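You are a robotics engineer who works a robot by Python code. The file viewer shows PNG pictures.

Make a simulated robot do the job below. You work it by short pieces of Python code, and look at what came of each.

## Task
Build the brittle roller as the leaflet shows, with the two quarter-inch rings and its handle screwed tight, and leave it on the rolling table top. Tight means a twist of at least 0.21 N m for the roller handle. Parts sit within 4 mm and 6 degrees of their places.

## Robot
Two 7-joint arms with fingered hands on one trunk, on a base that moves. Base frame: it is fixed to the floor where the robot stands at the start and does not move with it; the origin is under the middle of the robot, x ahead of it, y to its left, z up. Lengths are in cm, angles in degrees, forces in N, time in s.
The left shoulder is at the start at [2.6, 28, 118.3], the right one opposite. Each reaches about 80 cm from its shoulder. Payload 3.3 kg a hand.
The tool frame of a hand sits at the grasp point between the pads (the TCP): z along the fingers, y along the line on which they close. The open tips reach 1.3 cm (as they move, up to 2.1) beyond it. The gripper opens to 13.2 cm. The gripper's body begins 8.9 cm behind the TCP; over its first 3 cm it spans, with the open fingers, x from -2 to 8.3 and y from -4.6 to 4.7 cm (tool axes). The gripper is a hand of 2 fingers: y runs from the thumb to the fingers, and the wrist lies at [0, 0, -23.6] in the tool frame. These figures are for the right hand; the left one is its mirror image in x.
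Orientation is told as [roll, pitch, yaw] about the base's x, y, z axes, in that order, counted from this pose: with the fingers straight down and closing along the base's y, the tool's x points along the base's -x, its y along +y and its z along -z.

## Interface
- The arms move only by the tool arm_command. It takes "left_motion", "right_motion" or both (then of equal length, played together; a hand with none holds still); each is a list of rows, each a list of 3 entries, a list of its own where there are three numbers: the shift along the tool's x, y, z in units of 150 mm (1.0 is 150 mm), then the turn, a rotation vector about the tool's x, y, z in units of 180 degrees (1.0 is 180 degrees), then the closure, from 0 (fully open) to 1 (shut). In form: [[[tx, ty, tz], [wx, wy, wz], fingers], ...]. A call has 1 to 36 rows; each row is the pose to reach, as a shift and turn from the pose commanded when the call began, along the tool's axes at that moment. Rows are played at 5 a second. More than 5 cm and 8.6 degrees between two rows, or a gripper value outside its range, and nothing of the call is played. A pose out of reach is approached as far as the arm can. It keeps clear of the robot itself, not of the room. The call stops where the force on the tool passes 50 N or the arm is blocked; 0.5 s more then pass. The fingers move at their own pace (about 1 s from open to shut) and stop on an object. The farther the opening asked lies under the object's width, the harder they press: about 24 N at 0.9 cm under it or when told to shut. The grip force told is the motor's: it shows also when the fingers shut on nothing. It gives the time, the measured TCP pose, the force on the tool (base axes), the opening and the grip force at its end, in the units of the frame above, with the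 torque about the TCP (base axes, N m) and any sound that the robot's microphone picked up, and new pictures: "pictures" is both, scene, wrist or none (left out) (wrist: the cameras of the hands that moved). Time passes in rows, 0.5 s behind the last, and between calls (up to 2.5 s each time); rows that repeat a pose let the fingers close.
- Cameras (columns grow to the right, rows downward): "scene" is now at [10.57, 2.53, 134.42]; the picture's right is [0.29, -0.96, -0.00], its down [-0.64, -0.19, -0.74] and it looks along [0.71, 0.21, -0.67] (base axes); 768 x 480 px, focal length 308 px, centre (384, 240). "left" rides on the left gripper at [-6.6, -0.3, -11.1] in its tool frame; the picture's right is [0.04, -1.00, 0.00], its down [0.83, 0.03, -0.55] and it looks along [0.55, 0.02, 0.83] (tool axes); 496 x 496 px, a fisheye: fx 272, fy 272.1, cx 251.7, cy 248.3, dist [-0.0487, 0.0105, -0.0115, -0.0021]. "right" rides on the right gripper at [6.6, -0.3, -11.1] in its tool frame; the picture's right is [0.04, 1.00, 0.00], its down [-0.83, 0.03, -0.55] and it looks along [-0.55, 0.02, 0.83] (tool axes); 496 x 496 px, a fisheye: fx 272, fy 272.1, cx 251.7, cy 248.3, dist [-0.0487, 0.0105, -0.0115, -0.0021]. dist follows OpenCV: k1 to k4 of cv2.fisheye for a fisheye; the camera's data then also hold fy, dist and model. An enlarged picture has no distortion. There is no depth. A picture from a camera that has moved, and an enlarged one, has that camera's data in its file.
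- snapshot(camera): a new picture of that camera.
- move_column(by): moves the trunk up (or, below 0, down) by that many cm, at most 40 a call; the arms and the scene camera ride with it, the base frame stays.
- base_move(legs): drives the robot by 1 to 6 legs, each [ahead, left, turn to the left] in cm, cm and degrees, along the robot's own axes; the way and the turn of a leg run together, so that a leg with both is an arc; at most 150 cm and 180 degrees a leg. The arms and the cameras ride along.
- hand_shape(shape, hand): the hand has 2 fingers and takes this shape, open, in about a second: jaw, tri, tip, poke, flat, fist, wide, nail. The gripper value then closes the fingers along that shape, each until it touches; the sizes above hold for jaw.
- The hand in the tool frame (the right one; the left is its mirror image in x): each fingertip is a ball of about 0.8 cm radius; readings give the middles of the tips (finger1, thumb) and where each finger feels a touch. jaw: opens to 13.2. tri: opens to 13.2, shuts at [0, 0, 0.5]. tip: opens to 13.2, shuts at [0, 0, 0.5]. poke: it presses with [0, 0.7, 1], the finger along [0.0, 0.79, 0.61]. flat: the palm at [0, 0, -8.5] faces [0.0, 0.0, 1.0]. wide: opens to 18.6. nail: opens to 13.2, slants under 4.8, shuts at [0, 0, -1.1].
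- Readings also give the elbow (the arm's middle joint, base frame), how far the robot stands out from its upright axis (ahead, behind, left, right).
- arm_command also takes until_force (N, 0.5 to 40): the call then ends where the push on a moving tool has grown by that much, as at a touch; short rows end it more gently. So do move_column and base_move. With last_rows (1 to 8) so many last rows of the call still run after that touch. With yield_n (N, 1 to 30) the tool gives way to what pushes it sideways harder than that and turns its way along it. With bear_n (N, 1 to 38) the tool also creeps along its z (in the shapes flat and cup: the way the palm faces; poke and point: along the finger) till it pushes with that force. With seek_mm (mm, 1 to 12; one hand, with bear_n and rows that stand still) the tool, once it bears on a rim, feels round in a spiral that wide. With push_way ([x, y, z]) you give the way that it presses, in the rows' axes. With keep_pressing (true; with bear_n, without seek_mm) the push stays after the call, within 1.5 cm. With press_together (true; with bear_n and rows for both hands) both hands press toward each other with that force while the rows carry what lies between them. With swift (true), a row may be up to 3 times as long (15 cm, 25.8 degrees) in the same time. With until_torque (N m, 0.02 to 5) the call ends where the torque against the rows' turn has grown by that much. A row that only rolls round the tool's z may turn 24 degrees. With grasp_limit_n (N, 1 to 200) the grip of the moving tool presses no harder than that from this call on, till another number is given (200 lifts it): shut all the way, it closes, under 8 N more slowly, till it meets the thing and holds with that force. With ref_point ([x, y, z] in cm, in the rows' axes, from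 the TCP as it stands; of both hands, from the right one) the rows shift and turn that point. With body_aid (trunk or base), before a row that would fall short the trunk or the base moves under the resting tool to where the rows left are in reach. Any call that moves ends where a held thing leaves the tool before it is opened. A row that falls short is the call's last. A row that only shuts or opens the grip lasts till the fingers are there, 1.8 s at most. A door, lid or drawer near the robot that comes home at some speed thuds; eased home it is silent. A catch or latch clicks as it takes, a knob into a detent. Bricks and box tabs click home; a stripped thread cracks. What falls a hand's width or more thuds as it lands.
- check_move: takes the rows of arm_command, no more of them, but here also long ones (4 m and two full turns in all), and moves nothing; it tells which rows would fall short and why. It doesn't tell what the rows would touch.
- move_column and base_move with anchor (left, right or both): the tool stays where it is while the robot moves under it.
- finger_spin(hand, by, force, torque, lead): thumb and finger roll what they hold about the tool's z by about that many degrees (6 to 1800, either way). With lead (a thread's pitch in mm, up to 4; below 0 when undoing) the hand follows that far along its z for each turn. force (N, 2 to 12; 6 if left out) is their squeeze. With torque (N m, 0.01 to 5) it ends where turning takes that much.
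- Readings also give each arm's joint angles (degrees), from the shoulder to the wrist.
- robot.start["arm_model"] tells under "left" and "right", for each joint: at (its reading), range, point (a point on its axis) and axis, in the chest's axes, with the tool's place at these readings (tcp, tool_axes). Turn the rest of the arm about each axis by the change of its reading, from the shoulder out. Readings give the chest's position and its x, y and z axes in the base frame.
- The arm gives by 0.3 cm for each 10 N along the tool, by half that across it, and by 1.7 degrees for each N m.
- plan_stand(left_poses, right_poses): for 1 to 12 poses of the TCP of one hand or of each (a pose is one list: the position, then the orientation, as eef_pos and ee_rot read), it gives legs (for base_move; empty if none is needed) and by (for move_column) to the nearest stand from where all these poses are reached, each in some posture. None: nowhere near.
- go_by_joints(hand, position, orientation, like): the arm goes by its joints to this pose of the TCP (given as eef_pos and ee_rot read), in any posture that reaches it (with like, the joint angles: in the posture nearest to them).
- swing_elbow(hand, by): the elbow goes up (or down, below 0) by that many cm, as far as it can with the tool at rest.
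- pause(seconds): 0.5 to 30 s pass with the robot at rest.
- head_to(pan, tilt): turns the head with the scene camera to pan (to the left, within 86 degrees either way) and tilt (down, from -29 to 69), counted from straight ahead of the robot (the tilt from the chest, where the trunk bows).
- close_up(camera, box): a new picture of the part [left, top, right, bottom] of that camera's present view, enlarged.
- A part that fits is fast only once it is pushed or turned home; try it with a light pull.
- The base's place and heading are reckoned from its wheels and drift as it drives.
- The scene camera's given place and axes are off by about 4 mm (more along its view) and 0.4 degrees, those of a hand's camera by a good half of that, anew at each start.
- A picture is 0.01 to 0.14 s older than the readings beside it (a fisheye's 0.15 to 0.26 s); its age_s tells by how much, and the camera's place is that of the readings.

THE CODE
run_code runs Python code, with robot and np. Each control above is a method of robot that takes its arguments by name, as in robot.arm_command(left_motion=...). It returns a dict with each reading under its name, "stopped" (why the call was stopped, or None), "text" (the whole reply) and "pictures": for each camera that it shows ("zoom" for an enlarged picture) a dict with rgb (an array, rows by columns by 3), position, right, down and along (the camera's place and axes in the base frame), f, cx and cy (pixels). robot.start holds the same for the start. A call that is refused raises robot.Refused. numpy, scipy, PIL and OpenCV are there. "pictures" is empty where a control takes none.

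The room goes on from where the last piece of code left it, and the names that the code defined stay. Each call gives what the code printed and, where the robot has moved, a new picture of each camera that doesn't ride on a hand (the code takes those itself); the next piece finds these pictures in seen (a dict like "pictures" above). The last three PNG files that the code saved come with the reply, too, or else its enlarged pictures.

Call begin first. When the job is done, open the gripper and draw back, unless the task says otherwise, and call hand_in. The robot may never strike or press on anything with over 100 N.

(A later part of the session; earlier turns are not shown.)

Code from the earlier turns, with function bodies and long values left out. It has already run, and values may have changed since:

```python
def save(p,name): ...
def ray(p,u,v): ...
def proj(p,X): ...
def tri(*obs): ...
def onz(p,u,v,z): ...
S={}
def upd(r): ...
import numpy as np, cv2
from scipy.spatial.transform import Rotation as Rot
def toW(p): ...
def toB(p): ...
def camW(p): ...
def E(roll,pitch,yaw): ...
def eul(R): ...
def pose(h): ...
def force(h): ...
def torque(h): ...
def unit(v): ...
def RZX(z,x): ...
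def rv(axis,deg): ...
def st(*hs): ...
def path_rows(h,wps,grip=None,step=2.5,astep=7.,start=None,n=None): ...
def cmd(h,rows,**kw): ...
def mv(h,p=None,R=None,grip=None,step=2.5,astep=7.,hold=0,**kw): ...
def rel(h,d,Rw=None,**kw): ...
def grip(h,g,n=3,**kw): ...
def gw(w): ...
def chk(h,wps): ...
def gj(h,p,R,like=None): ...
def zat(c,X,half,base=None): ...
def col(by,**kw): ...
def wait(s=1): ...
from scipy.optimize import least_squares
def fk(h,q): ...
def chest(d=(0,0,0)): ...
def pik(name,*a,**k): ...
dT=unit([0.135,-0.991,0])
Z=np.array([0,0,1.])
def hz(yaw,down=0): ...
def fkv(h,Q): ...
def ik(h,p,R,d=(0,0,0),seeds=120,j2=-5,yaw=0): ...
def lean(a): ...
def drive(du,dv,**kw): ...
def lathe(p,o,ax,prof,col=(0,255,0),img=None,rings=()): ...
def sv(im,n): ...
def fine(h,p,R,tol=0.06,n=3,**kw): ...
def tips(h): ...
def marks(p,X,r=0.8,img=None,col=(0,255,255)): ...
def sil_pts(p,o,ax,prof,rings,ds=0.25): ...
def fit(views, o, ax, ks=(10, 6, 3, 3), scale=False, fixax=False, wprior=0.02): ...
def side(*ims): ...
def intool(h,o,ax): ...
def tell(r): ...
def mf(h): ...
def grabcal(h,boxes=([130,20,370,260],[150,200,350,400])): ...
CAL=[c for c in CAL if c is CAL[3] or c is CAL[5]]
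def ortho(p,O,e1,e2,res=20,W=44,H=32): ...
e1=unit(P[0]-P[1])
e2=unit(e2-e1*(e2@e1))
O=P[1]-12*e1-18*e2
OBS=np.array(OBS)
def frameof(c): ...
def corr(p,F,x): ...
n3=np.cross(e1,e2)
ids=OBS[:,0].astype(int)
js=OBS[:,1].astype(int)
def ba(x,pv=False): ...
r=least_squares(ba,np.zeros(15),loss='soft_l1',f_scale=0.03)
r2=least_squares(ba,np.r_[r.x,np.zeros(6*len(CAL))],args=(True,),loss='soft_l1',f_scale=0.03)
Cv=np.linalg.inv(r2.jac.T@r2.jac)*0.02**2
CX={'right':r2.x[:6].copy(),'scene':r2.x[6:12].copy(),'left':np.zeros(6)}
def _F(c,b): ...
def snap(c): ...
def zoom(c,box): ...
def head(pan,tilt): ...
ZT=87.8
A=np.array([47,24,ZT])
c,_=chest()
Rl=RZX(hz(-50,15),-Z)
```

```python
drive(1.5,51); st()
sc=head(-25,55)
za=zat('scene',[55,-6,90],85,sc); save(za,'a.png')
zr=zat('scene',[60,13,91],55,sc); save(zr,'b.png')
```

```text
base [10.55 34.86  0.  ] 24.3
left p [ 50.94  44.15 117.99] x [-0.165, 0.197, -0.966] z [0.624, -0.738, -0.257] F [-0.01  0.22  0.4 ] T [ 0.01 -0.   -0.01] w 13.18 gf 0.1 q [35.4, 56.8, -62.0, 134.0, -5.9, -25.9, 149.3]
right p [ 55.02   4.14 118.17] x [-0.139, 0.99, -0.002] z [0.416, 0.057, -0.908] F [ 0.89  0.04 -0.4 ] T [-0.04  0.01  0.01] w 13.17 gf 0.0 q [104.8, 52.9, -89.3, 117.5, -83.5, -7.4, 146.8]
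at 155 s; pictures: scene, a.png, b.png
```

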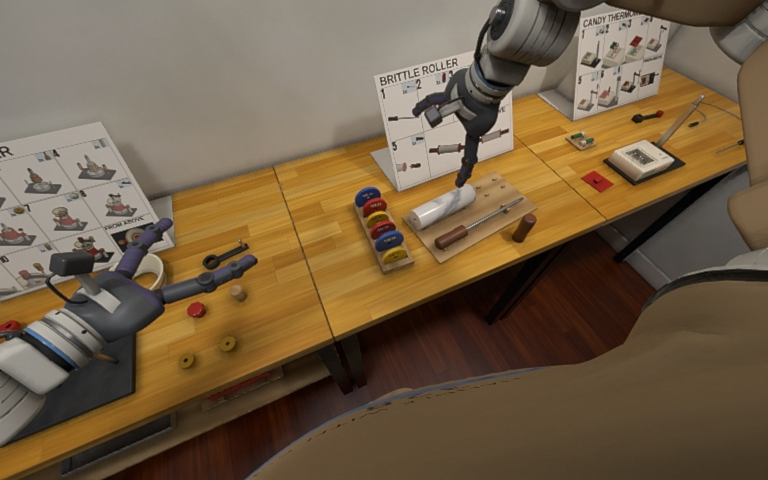

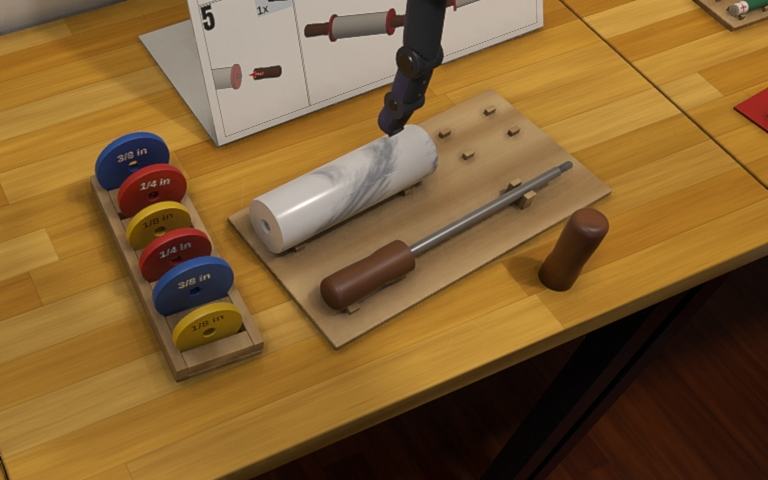

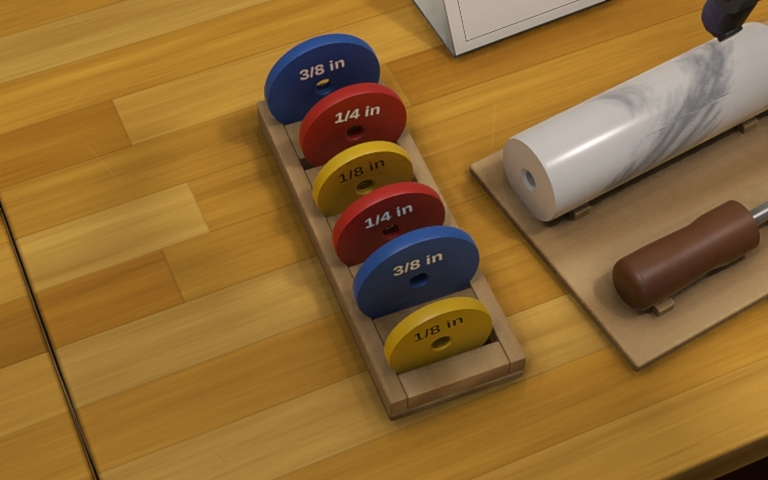

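```python
print(onz(za,411,252,90.6),onz(za,570,164,90.6),onz(za,337,347,88.6),onz(za,556,276,87.8),onz(zr,96,478,87.8))
zs=zat('scene',[53.5,-13,90.6],55,sc)
mv('right',[51,-10,101],RZX(lean(12),-dT),grip=gw(5),until_force=8); wait(.5); st('right')
w=snap('right'); w1=zat('right',[53.5,-15,90.6],120,w)
sv(side(zs['rgb'],w1['rgb']),'a.png'); save(w,'b.png')
```

```text
[52.57 -7.26 90.6 ] [ 55.1 -27.3  90.6] [47.71  3.02 88.6 ] [ 46.14 -19.63  87.8 ] [54.22 32.53 87.8 ]
right p [ 51.07  -9.91 101.05] x [-0.136, 0.991, 0.003] z [0.209, 0.032, -0.977] F [ 0.07 -0.58 -0.1 ] T [0.05 0.02 0.  ] w 4.94 gf 0.2 q [90.2, 66.1, -109.0, 96.2, -59.6, -6.6, 111.4]
at 165 s; pictures: scene, a.png, b.png
```

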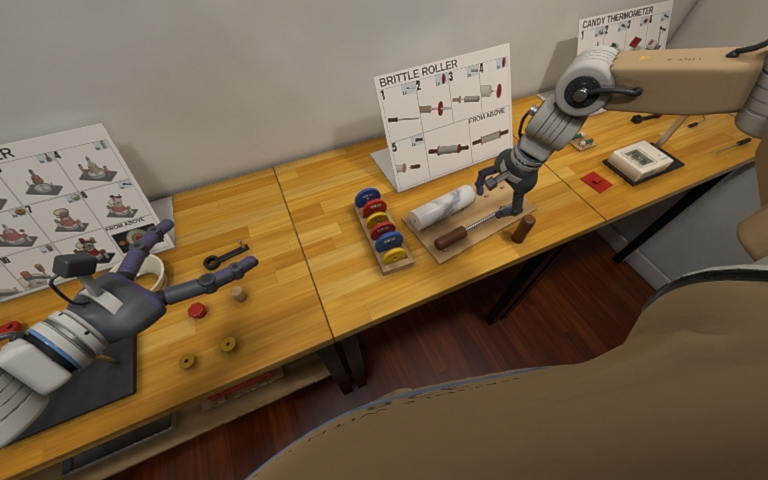

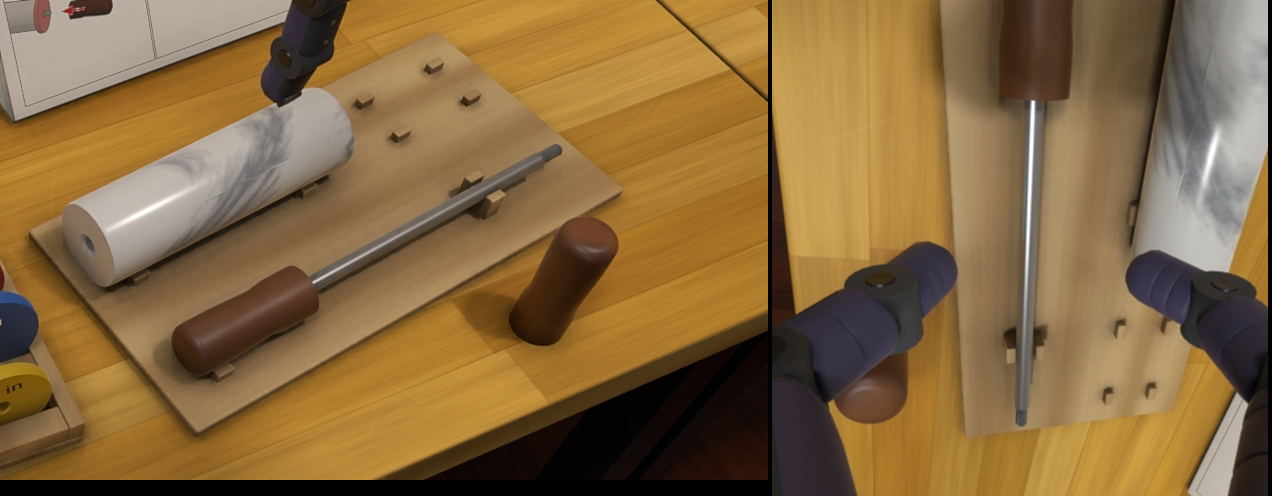

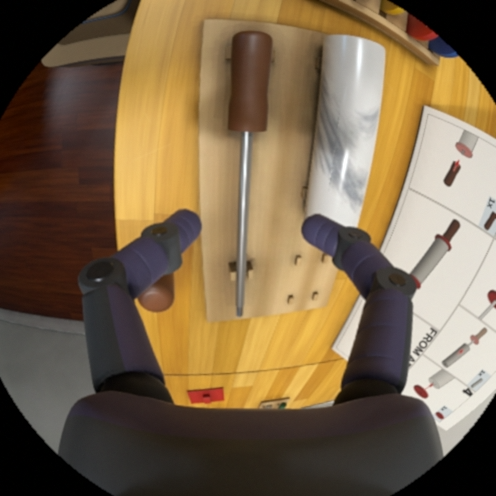

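```python
AP=[(-7.8,1.56),(-6.6,1.6),(-3.0,1.45),(-1.75,1.6),(0,1.6),(0.05,None),(1.2,0.5),(18.5,0.5)]
f,e=tri((zs,305,287),(w1,263,99)); t,e2_=tri((zs,559,149),(w1,249,424)); print(f,e,t,e2_,np.linalg.norm(t-f))
af,aa,ims=fit([(zs,AP,[(0,1.6,-70,70)]),(w1,AP,[(0,1.6,-70,70)])],f,t-f,ks=(5,3,2,2))
sv(side(*ims),'a.png')
```

```text
[52.46 -6.57 90.91] [0.03 0.03] [ 55.   -27.25  90.67] [0.02 0.02] 20.834857582008443
fit o [52.61 -6.4  90.31] ax [0.1508, -0.9866, -0.0625] scale 1.000 med res 0.25
at 165 s; pictures: a.png
```

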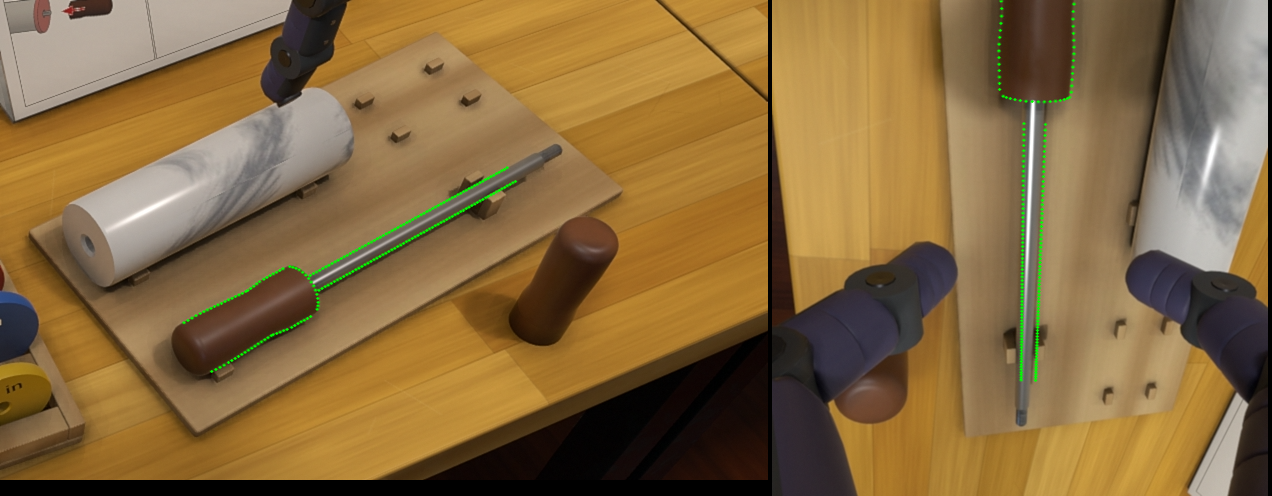

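```python
af=np.array([52.46,-6.57,90.78]); aa=unit([55.0-52.46,-27.25+6.57,0]); an=np.cross(Z,aa)
Ra=RZX(-Z*np.cos(np.radians(10))+an*np.sin(np.radians(10)),-aa)
ga=af+aa*5.5-0.4*Ra[:,2]
mv('right',ga-3*Ra[:,2],Ra,grip=gw(2.8),step=1.5,until_force=4); fine('right',ga-3*Ra[:,2],Ra); wait(.5); st('right')
w=snap('right'); w2=zat('right',ga+[0,1,0],100,w)
AP2=[(-7.8,1.56),(-6.6,1.6),(-3.0,1.45),(-1.75,1.6),(0,1.6),(0.01,0.5),(19,0.5)]
s2=zat('scene',ga,30)
sv(side(marks(s2,tips('right'),img=lathe(s2,af,aa,AP2)),marks(w2,tips('right'),img=lathe(w2,af,aa,AP2))),'a.png')
```

```text
right p [ 52.46 -12.2   94.1 ] x [-0.122, 0.993, 0.003] z [0.175, 0.025, -0.984] F [ 0.11  0.5  -0.4 ] T [ 0.01 -0.05 -0.01] w 2.87 gf 0.0 q [82.1, 58.5, -114.8, 79.3, -48.2, -1.1, 105.6]
at 171 s; pictures: scene, a.png
```

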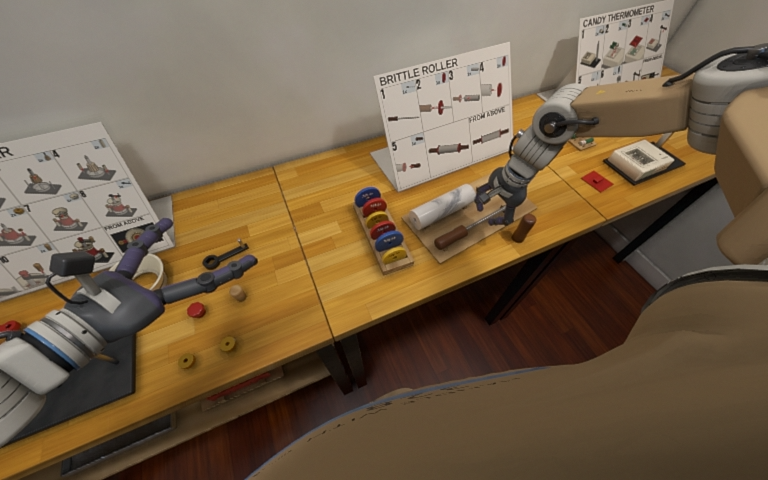

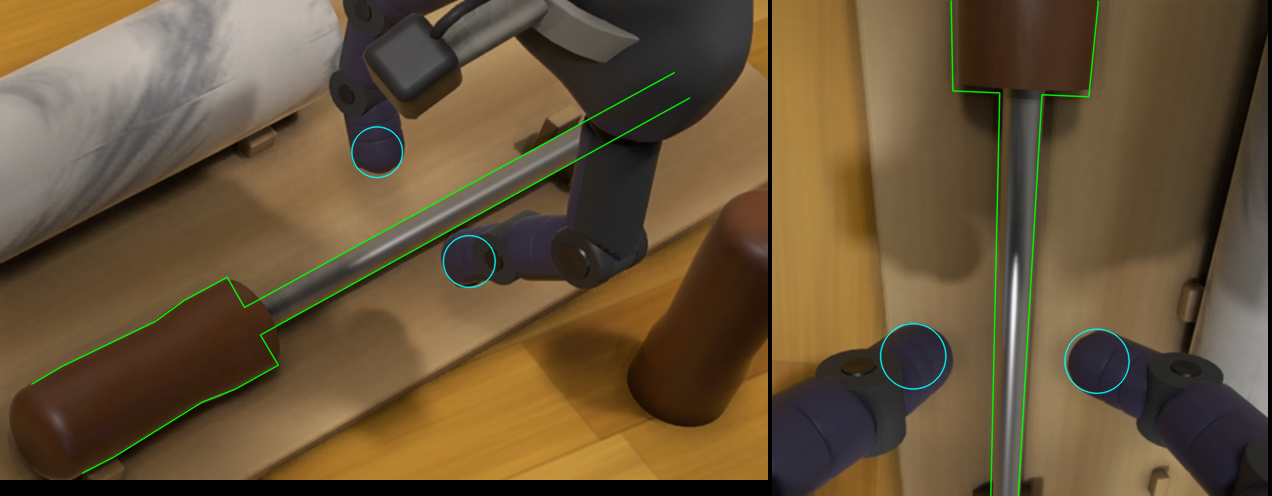

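```python
mv('right',ga,Ra,step=0.6,until_force=3); fine('right',ga,Ra); st('right')
if not S['stopped']:
    cmd('right',[[[0,0,0],[0,0,0],g] for g in (gw(2),gw(1.4),gw(0.9),1,1,1)]); st('right'); print(S.get('right_touch'),S['right_fingertips'],mf('right'))
    rel('right',[0,0,1.5],step=0.5); wait(1.5); st('right'); print(S.get('right_touch'),mf('right'))
    w=snap('right'); w2=zat('right',ga+[0,1,1.5],100,w); s2=zat('scene',ga,50)
    sv(side(lathe(s2,af+[0,0,1.5],aa,AP2),w2['rgb']),'a.png')
```

```text
right p [ 52.98 -12.02  91.12] x [-0.122, 0.993, -0.003] z [0.173, 0.018, -0.985] F [ 0.31 -0.03 -1.2 ] T [ 0.01 -0.01 -0.01] w 2.87 gf 0.0 q [77.0, 54.4, -114.6, 73.0, -44.3, -0.4, 104.5]
right p [ 53.12 -12.02  91.17] x [-0.122, 0.993, -0.003] z [0.174, 0.018, -0.984] F [0.95 0.67 3.1 ] T [ 0.   -0.02 -0.01] w 1.11 gf 4.4 q [77.1, 54.5, -114.5, 73.1, -44.4, -0.4, 104.5]
[[-0.06, 0.42, 0.64], [0.07, -0.53, 0.65]] [[-0.07, 1.03, 0.33], [-0.05, -1.15, 0.37]] [0.76 0.08 1.69]
STOPPED: stopped in row 3 (right hand): the held thing left the tool; the commanded pose is now the measured one
right p [ 52.95 -12.03  92.02] x [-0.122, 0.993, -0.003] z [0.174, 0.018, -0.984] F [0.08 0.18 0.5 ] T [0.   0.01 0.01] w 0.0 gf 24.1 q [78.4, 55.5, -113.8, 74.7, -46.1, -0.9, 104.6]
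[[-0.06, 0.42, 0.64], [0.07, -0.53, 0.65]] [-0.04  0.1   0.05]
at 180 s; pictures: scene, a.png
```

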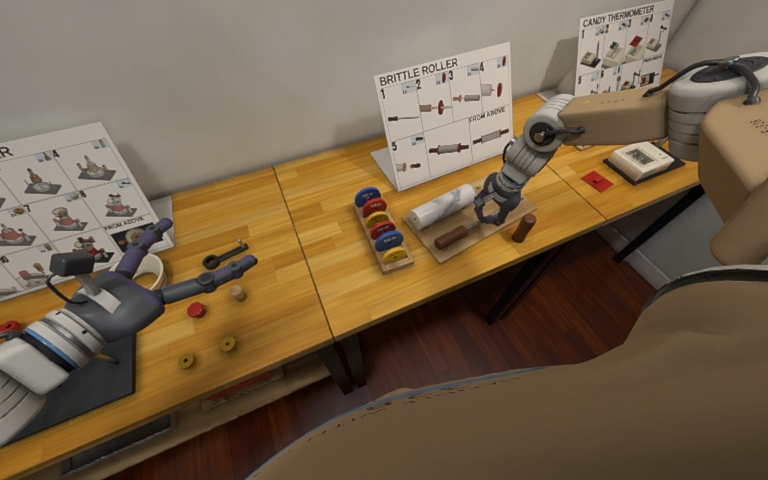

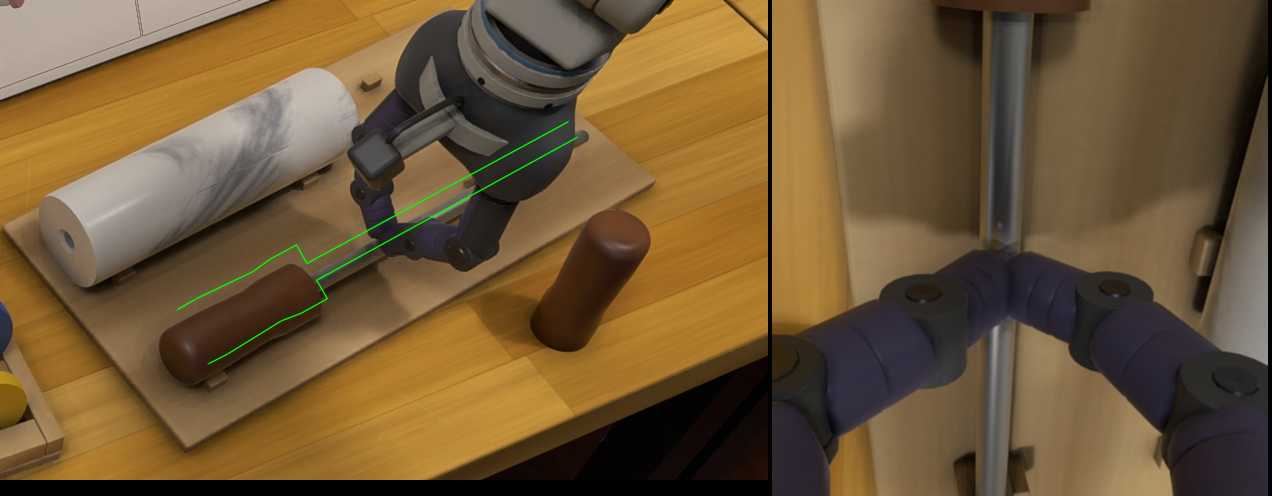

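```python
def touch(h,r): return r.get(h+'_touch')
rel('right',[0,0,1],step=1)
grip('right',gw(2.3),n=3)
af=np.array([52.55,-6.45,90.33])
Ra=RZX(-Z*np.cos(np.radians(4))+an*np.sin(np.radians(4)),-aa)
ga=af+aa*5.6-0.22*Ra[:,2]
mv('right',ga-2*Ra[:,2],Ra,until_force=3); wait(.5)
w=snap('right'); w2=zat('right',ga+[0,1,0],100,w); im0=marks(w2,tips('right'),img=lathe(w2,af,aa,AP2))
mv('right',ga,Ra,step=0.4,until_force=2.5); fine('right',ga,Ra); st('right')
if not S['stopped']:
    r=cmd('right',[[[0,0,0],[0,0,0],g] for g in (gw(1.8),gw(1.4),gw(0.9),1,1,1)]); st('right'); print(touch('right',r),S['right_fingertips'],mf('right'))
w=snap('right'); w2=zat('right',ga+[0,1,0],100,w)
sv(side(im0,w2['rgb']),'a.png')
```

```text
right p [ 53.33 -12.07  90.37] x [-0.122, 0.993, 0.0] z [0.068, 0.008, -0.998] F [0.34 0.29 0.7 ] T [-0.02  0.01 -0.01] w 2.26 gf 0.1 q [76.2, 46.9, -114.3, 60.8, -51.0, 6.6, 102.1]
right p [ 53.33 -12.07  90.35] x [-0.122, 0.993, 0.0] z [0.068, 0.008, -0.998] F [ 0.47  0.56 -0.9 ] T [0.02 0.   0.01] w 0.32 gf 11.2 q [76.2, 46.9, -114.3, 60.8, -50.9, 6.5, 102.2]
None [[-0.05, 0.24, 0.17], [0.03, -0.7, 0.34]] [ 0.01 -0.01 -0.01]
at 189 s; pictures: scene, a.png
```

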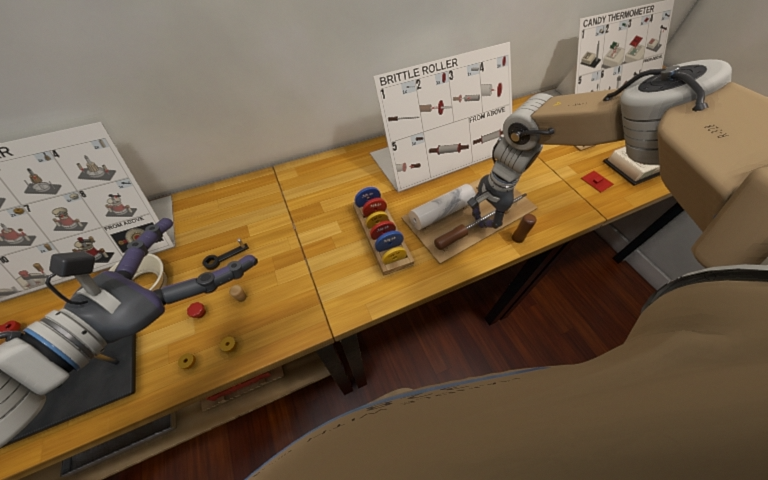

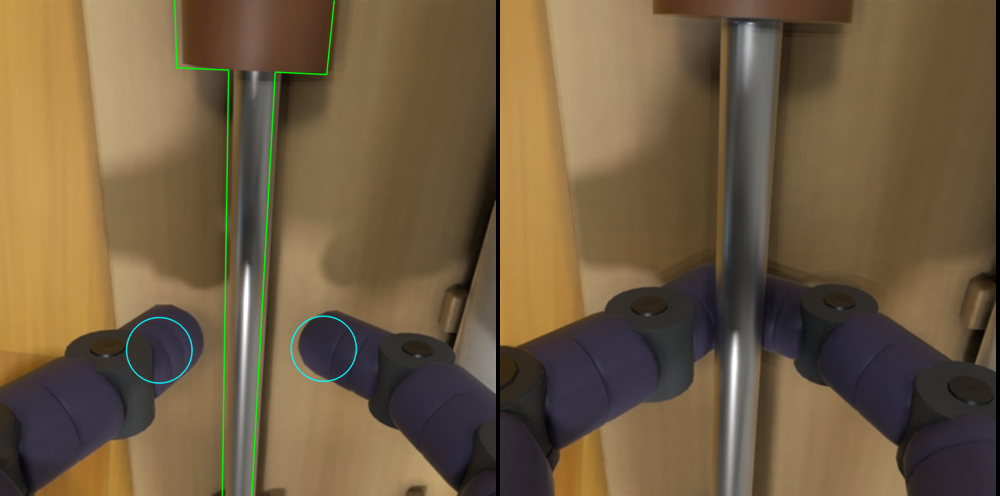

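```python
r=wait(1.5); st('right'); print(touch('right',r),S['right_fingertips'],mf('right'))
w=snap('right'); s2=zat('scene',ga,50)
sv(side(lathe(s2,af,aa,AP2),w['rgb']),'a.png')
save(zat('scene',ga,22),'b.png')
```

```text
right p [ 53.33 -12.07  90.35] x [-0.122, 0.993, 0.0] z [0.068, 0.008, -0.998] F [ 0.   -0.98 -0.3 ] T [-0.04  0.02  0.  ] w 0.02 gf 23.9 q [76.2, 46.9, -114.3, 60.8, -50.9, 6.5, 102.2]
None [[0.08, -0.05, 0.2], [-0.06, -0.71, 0.3]] [ 0.04 -0.18 -0.03]
at 191 s; pictures: scene, a.png, b.png
```

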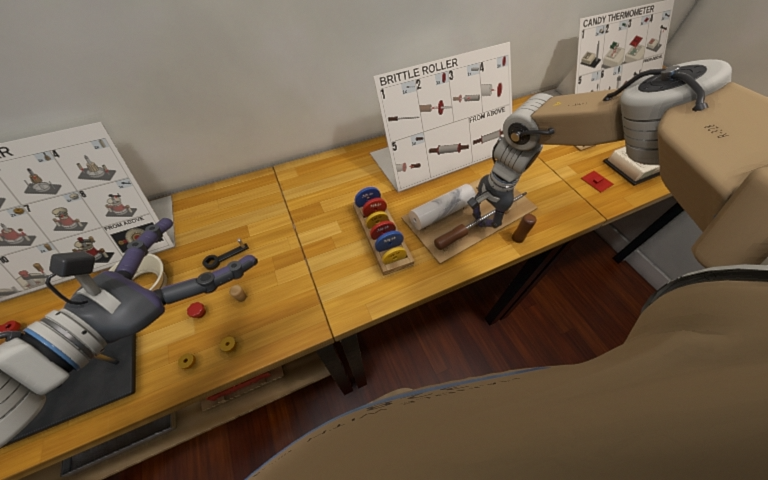

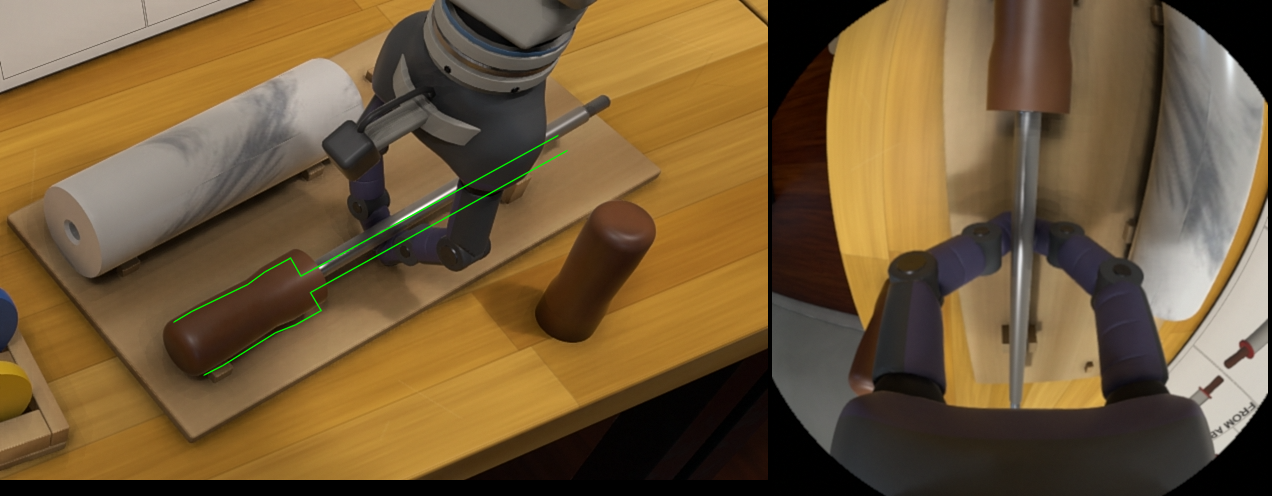

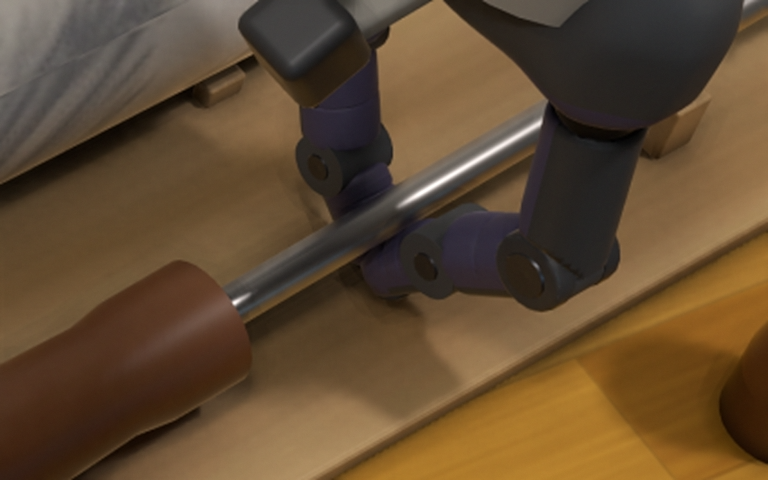

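```python
r=cmd('right',[[[0,0,0],[0,0,0],gw(w)] for w in (0,0.1,0.2,0.3,0.4,0.5,0.6,0.7,0.8,0.9,1.0,1.1,1.2,1.3,1.5,1.8,2.2,2.2,2.2)]); st('right')
w=snap('right'); s2=zat('scene',ga,50)
sv(side(lathe(s2,af,aa,AP2),lathe(w,af,aa,AP2)),'a.png')
```

```text
right p [ 53.33 -12.06  90.38] x [-0.122, 0.993, 0.0] z [0.068, 0.008, -0.998] F [-0.8  -0.08  0.  ] T [-0.01 -0.03  0.  ] w 1.99 gf 0.0 q [76.2, 46.9, -114.3, 60.8, -51.0, 6.5, 102.2]
at 195 s; pictures: scene, a.png
```

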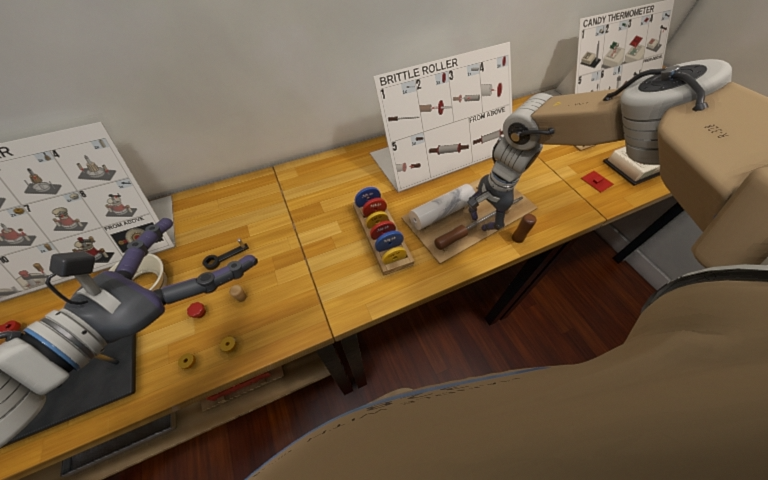

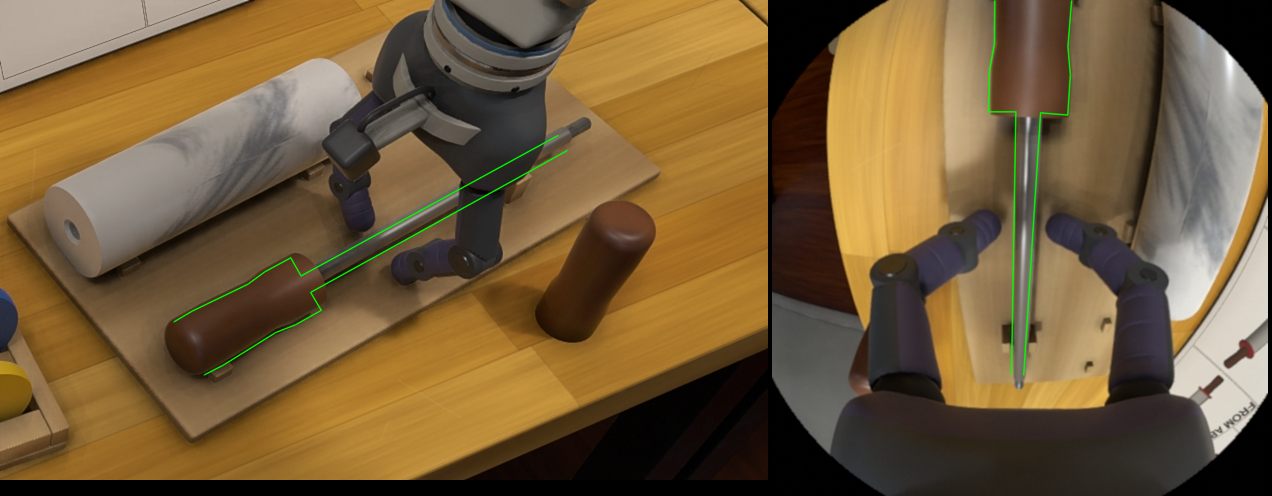

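```python
rel('right',[0,0,9],step=1.5)
mv('right',[47,-2,101],RZX(lean(50),-dT),grip=0,until_force=6); wait(.5); st('right')
w=snap('right'); wa=zat('right',[53,-5,90.6],105,w); wb=zat('right',[61.5,-6,91.4],125,w)
mv('right',[54,-2,102],RZX(lean(2),-dT),until_force=6); wait(.5); st('right')
w=snap('right'); wa2=zat('right',[53,-5,90.6],105,w); wb2=zat('right',[61.5,-6,91.4],125,w)
sv(side(wa['rgb'],wa2['rgb']),'a.png'); sv(side(wb['rgb'],wb2['rgb']),'b.png')
```

```text
right p [ 46.74  -2.16 101.04] x [-0.143, 0.99, -0.003] z [0.756, 0.107, -0.645] F [-0.25 -0.33  0.5 ] T [ 0.01 -0.01  0.  ] w 13.2 gf 0.0 q [58.3, 81.0, -122.4, 128.4, 30.7, -37.5, 67.4]
right p [ 54.27  -1.89 101.89] x [-0.136, 0.991, -0.002] z [0.038, 0.003, -0.999] F [ 0.26  0.1  -0.4 ] T [ 0.01 -0.01  0.01] w 13.2 gf 0.0 q [93.8, 43.8, -110.5, 83.4, -70.4, 3.3, 122.4]
at 207 s; pictures: scene, a.png, b.png
```

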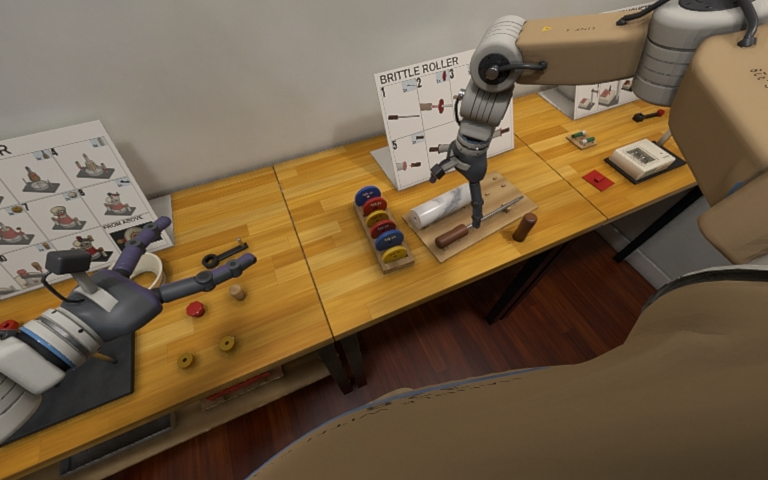

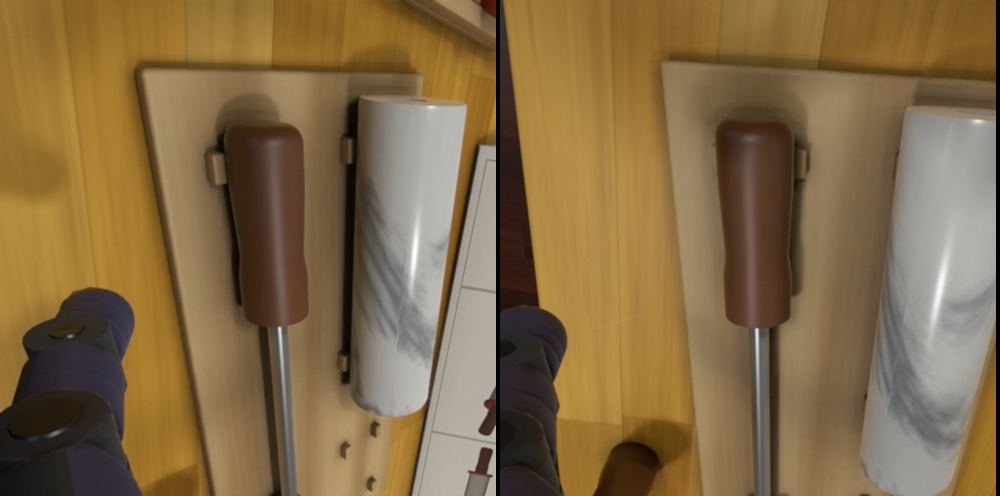

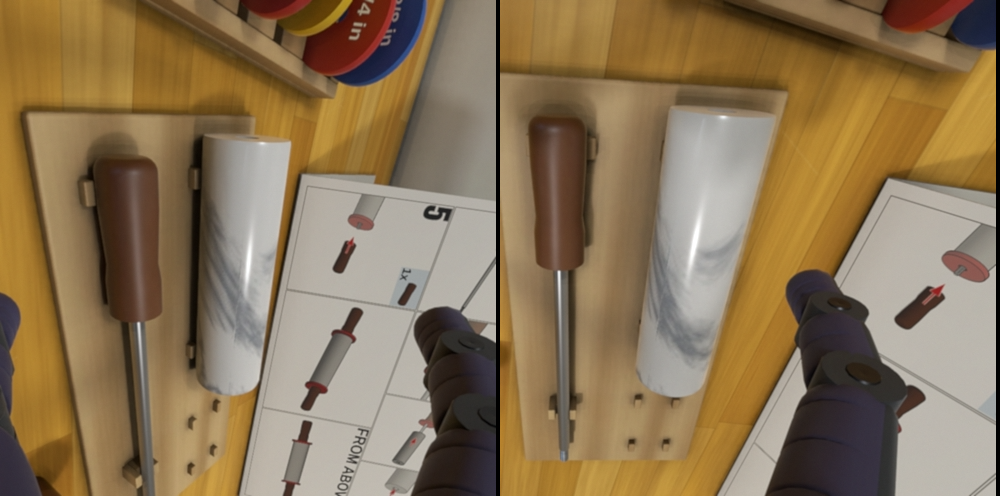

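```python
AH=AP[:5]
f,e=tri((wa,277,318),(wa2,258,317)); print(f,e)
af,aa,ims=fit([(wa,AH,[(0,1.6,-70,70)]),(wa2,AH,[(0,1.6,-70,70)])],f,aa,ks=(6,3,2,2),scale=True)
print('shaft pt',tri((wa,292,490),(wa2,263,490)))
sv(side(*ims),'a.png')
bl,e=tri((wb,247,139),(wb2,220,112),(zs,88,243)); print(bl,e)
br,e=tri((wb,227,375),(wb2,172,372)); print(br,e,np.linalg.norm(br-bl))
BP=[(0.3,2.5),(16.5,2.5)]
bl,ba_,ims=fit([(wb,BP,[(0,2.45,-70,70)]),(wb2,BP,[(0,2.45,-70,70)]),(zs,BP,[(0,2.45)])],bl,aa,ks=(8,5,3,2),scale=True)
sv(side(*ims),'b.png')
print('tray',tri((wa,139,69),(wa2,162,62),(zs,197,434)))
```

```text
[52.72 -6.8  90.39] [0. 0.]
fit o [52.74 -6.6  90.3 ] ax [0.1308, -0.9914, 0.0016] scale 1.013 med res 0.25
shaft pt (array([ 54.31, -18.66,  90.59]), array([0.19, 0.19]))
[60.    3.61 91.54] [0.07 0.06 0.11]
[ 62.55 -14.47  91.2 ] [0.07 0.07] 18.25683316512628
fit o [60.04  3.65 91.44] ax [0.1202, -0.9927, -0.0] scale 1.093 med res 0.26
tray (array([47.59,  3.14, 88.53]), array([0.09, 0.07, 0.03]))
at 207 s; pictures: a.png, b.png
```

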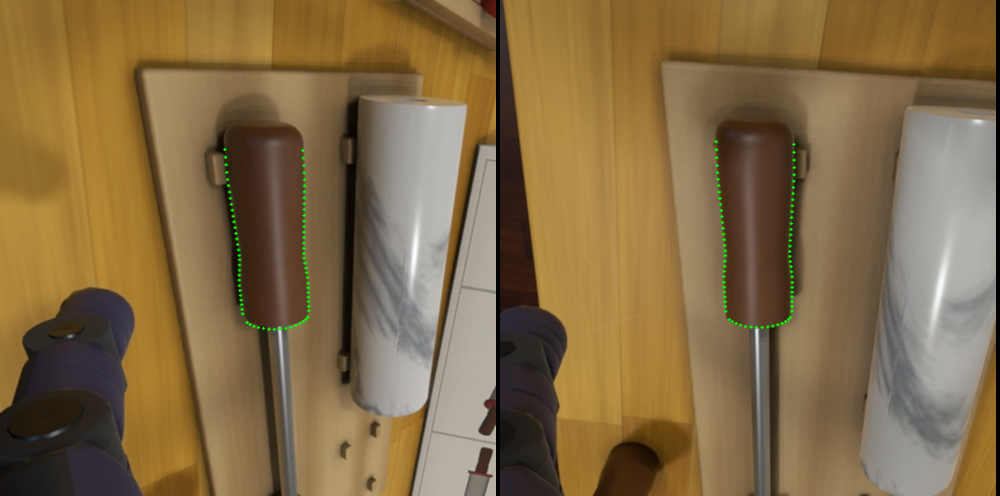

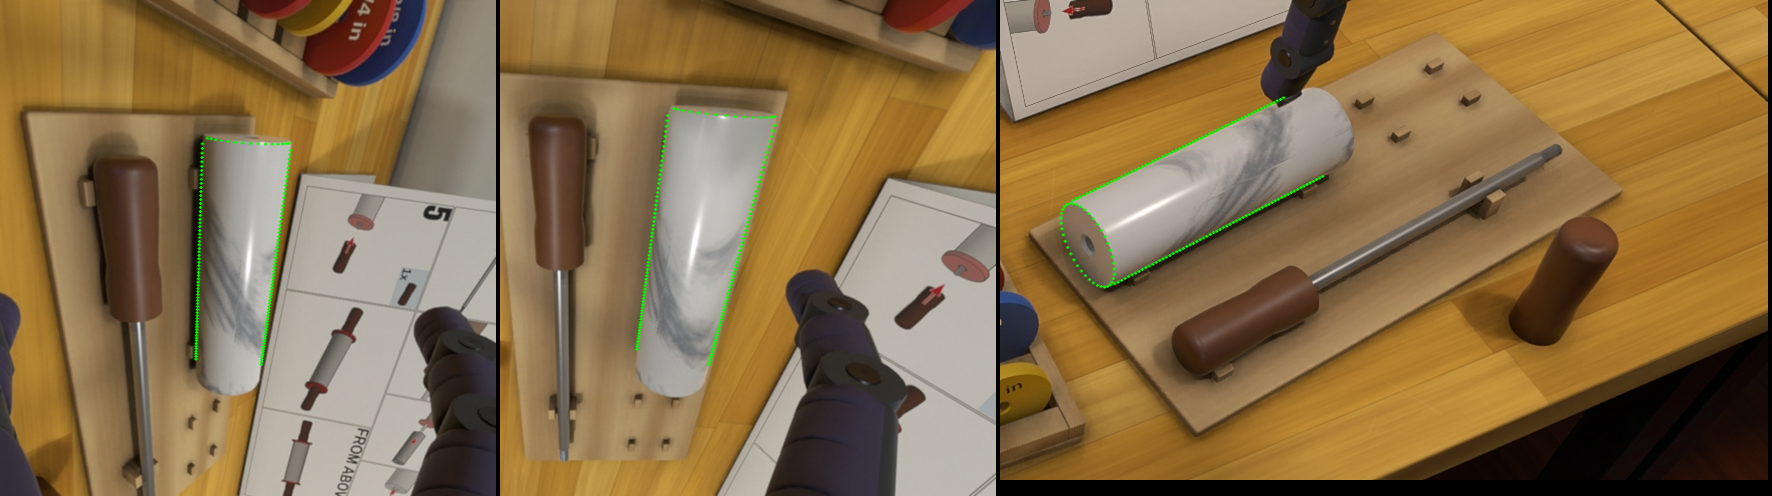

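```python
af=np.array([52.74,-6.62,90.37]); aa=unit([0.131,-0.991,0]); an=np.cross(Z,aa)
Ra=RZX(-Z*np.cos(np.radians(6))+an*np.sin(np.radians(6)),-aa)
ga=af-aa*1.0-0.38*Ra[:,2]
mv('right',ga-4*Ra[:,2],Ra,grip=gw(4.4),until_force=4,hold=2); fine('right',ga-4*Ra[:,2],Ra)
mv('right',ga,Ra,step=0.5,until_force=2.5); fine('right',ga,Ra); st('right'); print(ga)
w=snap('right'); w2=zat('right',ga,100,w); im0=marks(w2,tips('right'),img=lathe(w2,af,aa,AP2))
if not S['stopped']:
    r=cmd('right',[[[0,0,0],[0,0,0],g] for g in (gw(3.8),gw(3.3),gw(2.8),gw(2.2),gw(1.8),gw(1.8),gw(1.8))]); st('right'); print(touch('right',r),S['right_fingertips'],mf('right'))
w=snap('right'); w2=zat('right',ga,100,w)
sv(side(im0,w2['rgb']),'a.png')
```

```text
right p [52.49 -5.62 90.84] x [-0.129, 0.992, 0.002] z [0.103, 0.015, -0.995] F [-0.54  0.02 -0.1 ] T [-0.01 -0.01  0.01] w 4.47 gf 0.0 q [78.9, 47.5, -114.7, 77.9, -50.7, -3.4, 114.4]
[52.57 -5.63 90.75]
right p [52.49 -5.63 90.79] x [-0.129, 0.992, 0.002] z [0.103, 0.015, -0.995] F [-0.49 -0.11  0.9 ] T [-0.02 -0.    0.  ] w 3.12 gf 24.3 q [78.9, 47.5, -114.7, 77.9, -50.6, -3.4, 114.4]
[[-0.03, 1.42, 0.3], [0.02, -1.79, 0.38]] [[-0.04, 1.92, 0.34], [0.02, -2.19, 0.32]] [ 0.04  0.09 -0.15]
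at 219 s; pictures: scene, a.png
```

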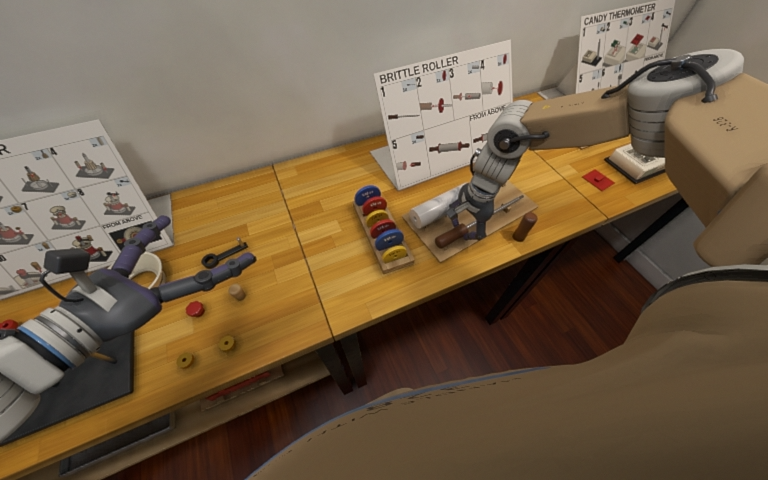

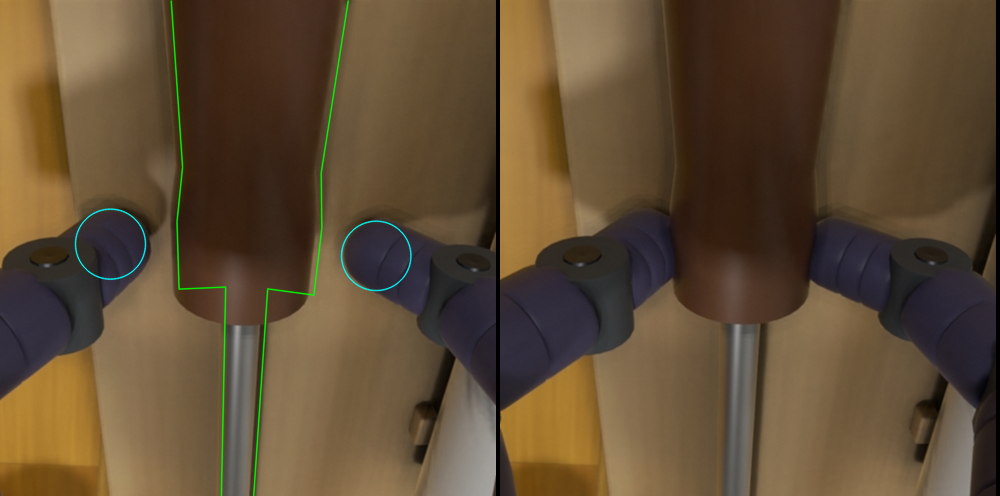

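```python
rel('right',[0,0,3],step=0.5); r=wait(2); st('right'); print(touch('right',r),S['right_fingertips'],mf('right'))
w=snap('right'); s2=zat('scene',ga+[0,-6,2],55)
sv(side(lathe(s2,af+pose('right')[0]-ga,aa,AP2),lathe(w,af+pose('right')[0]-ga,aa,AP2)),'a.png')
```

```text
right p [52.64 -5.47 93.87] x [-0.129, 0.992, 0.002] z [0.103, 0.015, -0.995] F [-0.05  0.13 -2.2 ] T [ 0.05 -0.01 -0.01] w 3.07 gf 23.8 q [82.9, 50.1, -113.1, 82.7, -55.4, -3.8, 115.9]
[[-0.02, 1.48, 0.25], [0.04, -1.82, 0.44]] [[-0.04, 1.92, 0.34], [0.02, -2.19, 0.32]] [-0.11 -0.14 -1.78]
at 222 s; pictures: scene, a.png
```

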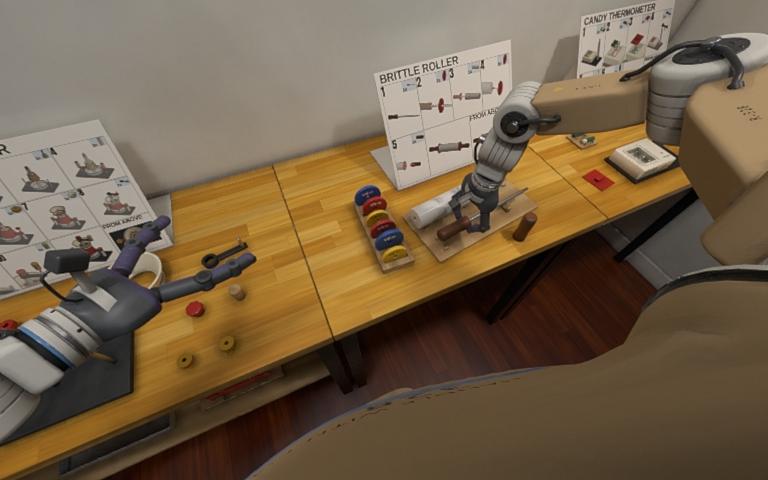

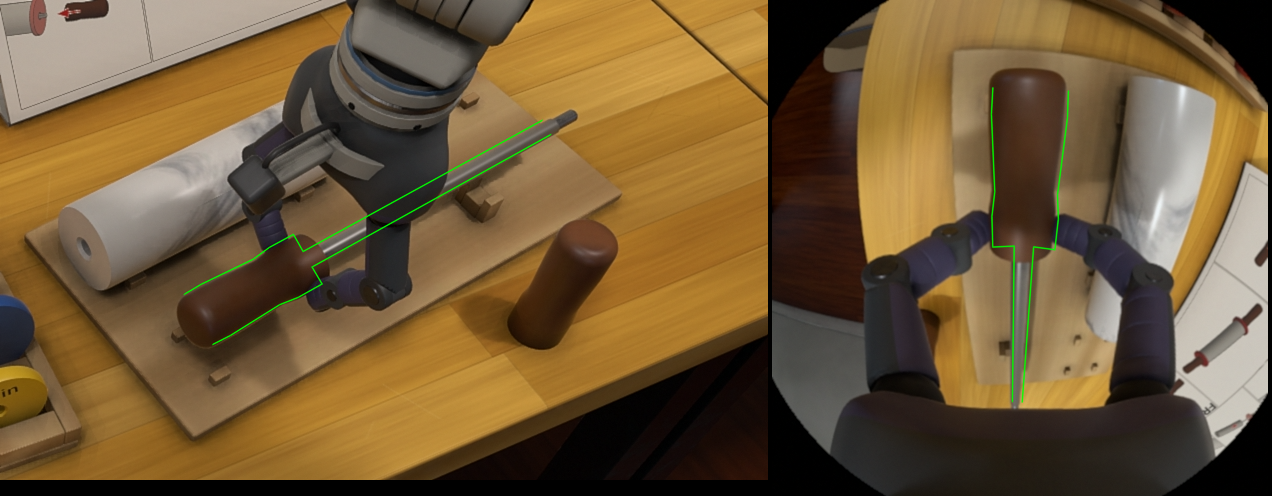

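```python
mv('right',[51,-2,108],step=2)
Rm=RZX(hz(25,55),[-1,0,-1]); Rv=RZX(hz(70),-Z)
wps=[([49,8,110],Rm),([47,24,105],Rv)]
chk('right',wps)
```

```text
every row is in reach
right fingertips at the last pose, as now bent (base frame): [[41.4, 31.8, 104.8], [45.5, 32.0, 104.8]]
at 224 s; pictures: scene
```

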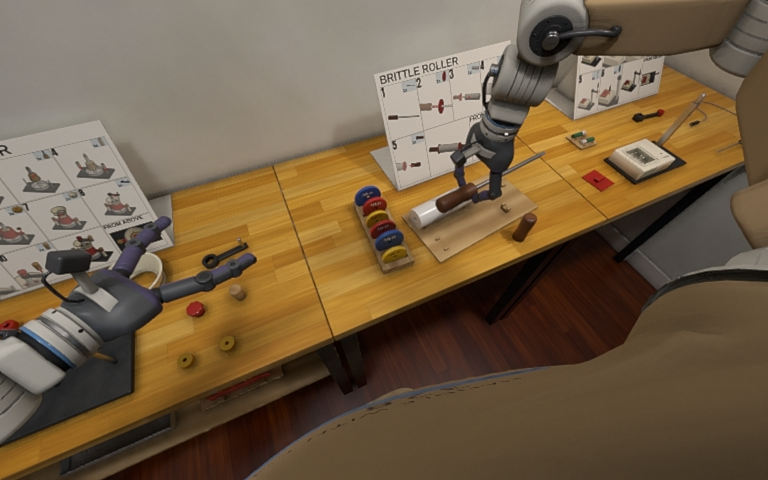

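```python
mv('right',*wps[0],astep=5,step=1.5); st('right')
mv('right',*wps[1],astep=5,step=1.5); r=wait(.5); st(); print(touch('right',r))
sc=head(-15,50)
s1=zat('scene',[47,24,111],110,sc); w=snap('right'); wl=snap('left')
save(s1,'a.png'); sv(side(w['rgb'],wl['rgb']),'b.png')
```

```text
right p [ 49.02   7.88 109.88] x [-0.838, -0.051, -0.543] z [0.518, 0.238, -0.822] F [ 0.81 -0.14 -1.2 ] T [0.05 0.03 0.  ] w 3.06 gf 24.0 q [101.6, 65.3, -111.5, 138.1, -52.6, -29.3, 56.5]
left p [ 50.88  44.16 118.  ] x [-0.165, 0.197, -0.966] z [0.628, -0.735, -0.257] F [-0.92 -0.36 -0.1 ] T [ 0.02 -0.01  0.02] w 13.18 gf 0.0 q [35.9, 56.9, -61.6, 134.4, -6.8, -26.3, 150.3]
right p [ 47.    24.11 105.01] x [-0.0, -0.002, -1.0] z [0.344, 0.939, -0.002] F [ 0.24 -1.2  -1.6 ] T [-0.01  0.03  0.01] w 3.06 gf 24.1 q [49.1, 48.6, -115.4, 92.5, 40.0, 30.1, -32.8]
[[-0.01, 1.56, 0.3], [0.04, -1.73, 0.36]]
at 234 s; pictures: scene, a.png, b.png
```

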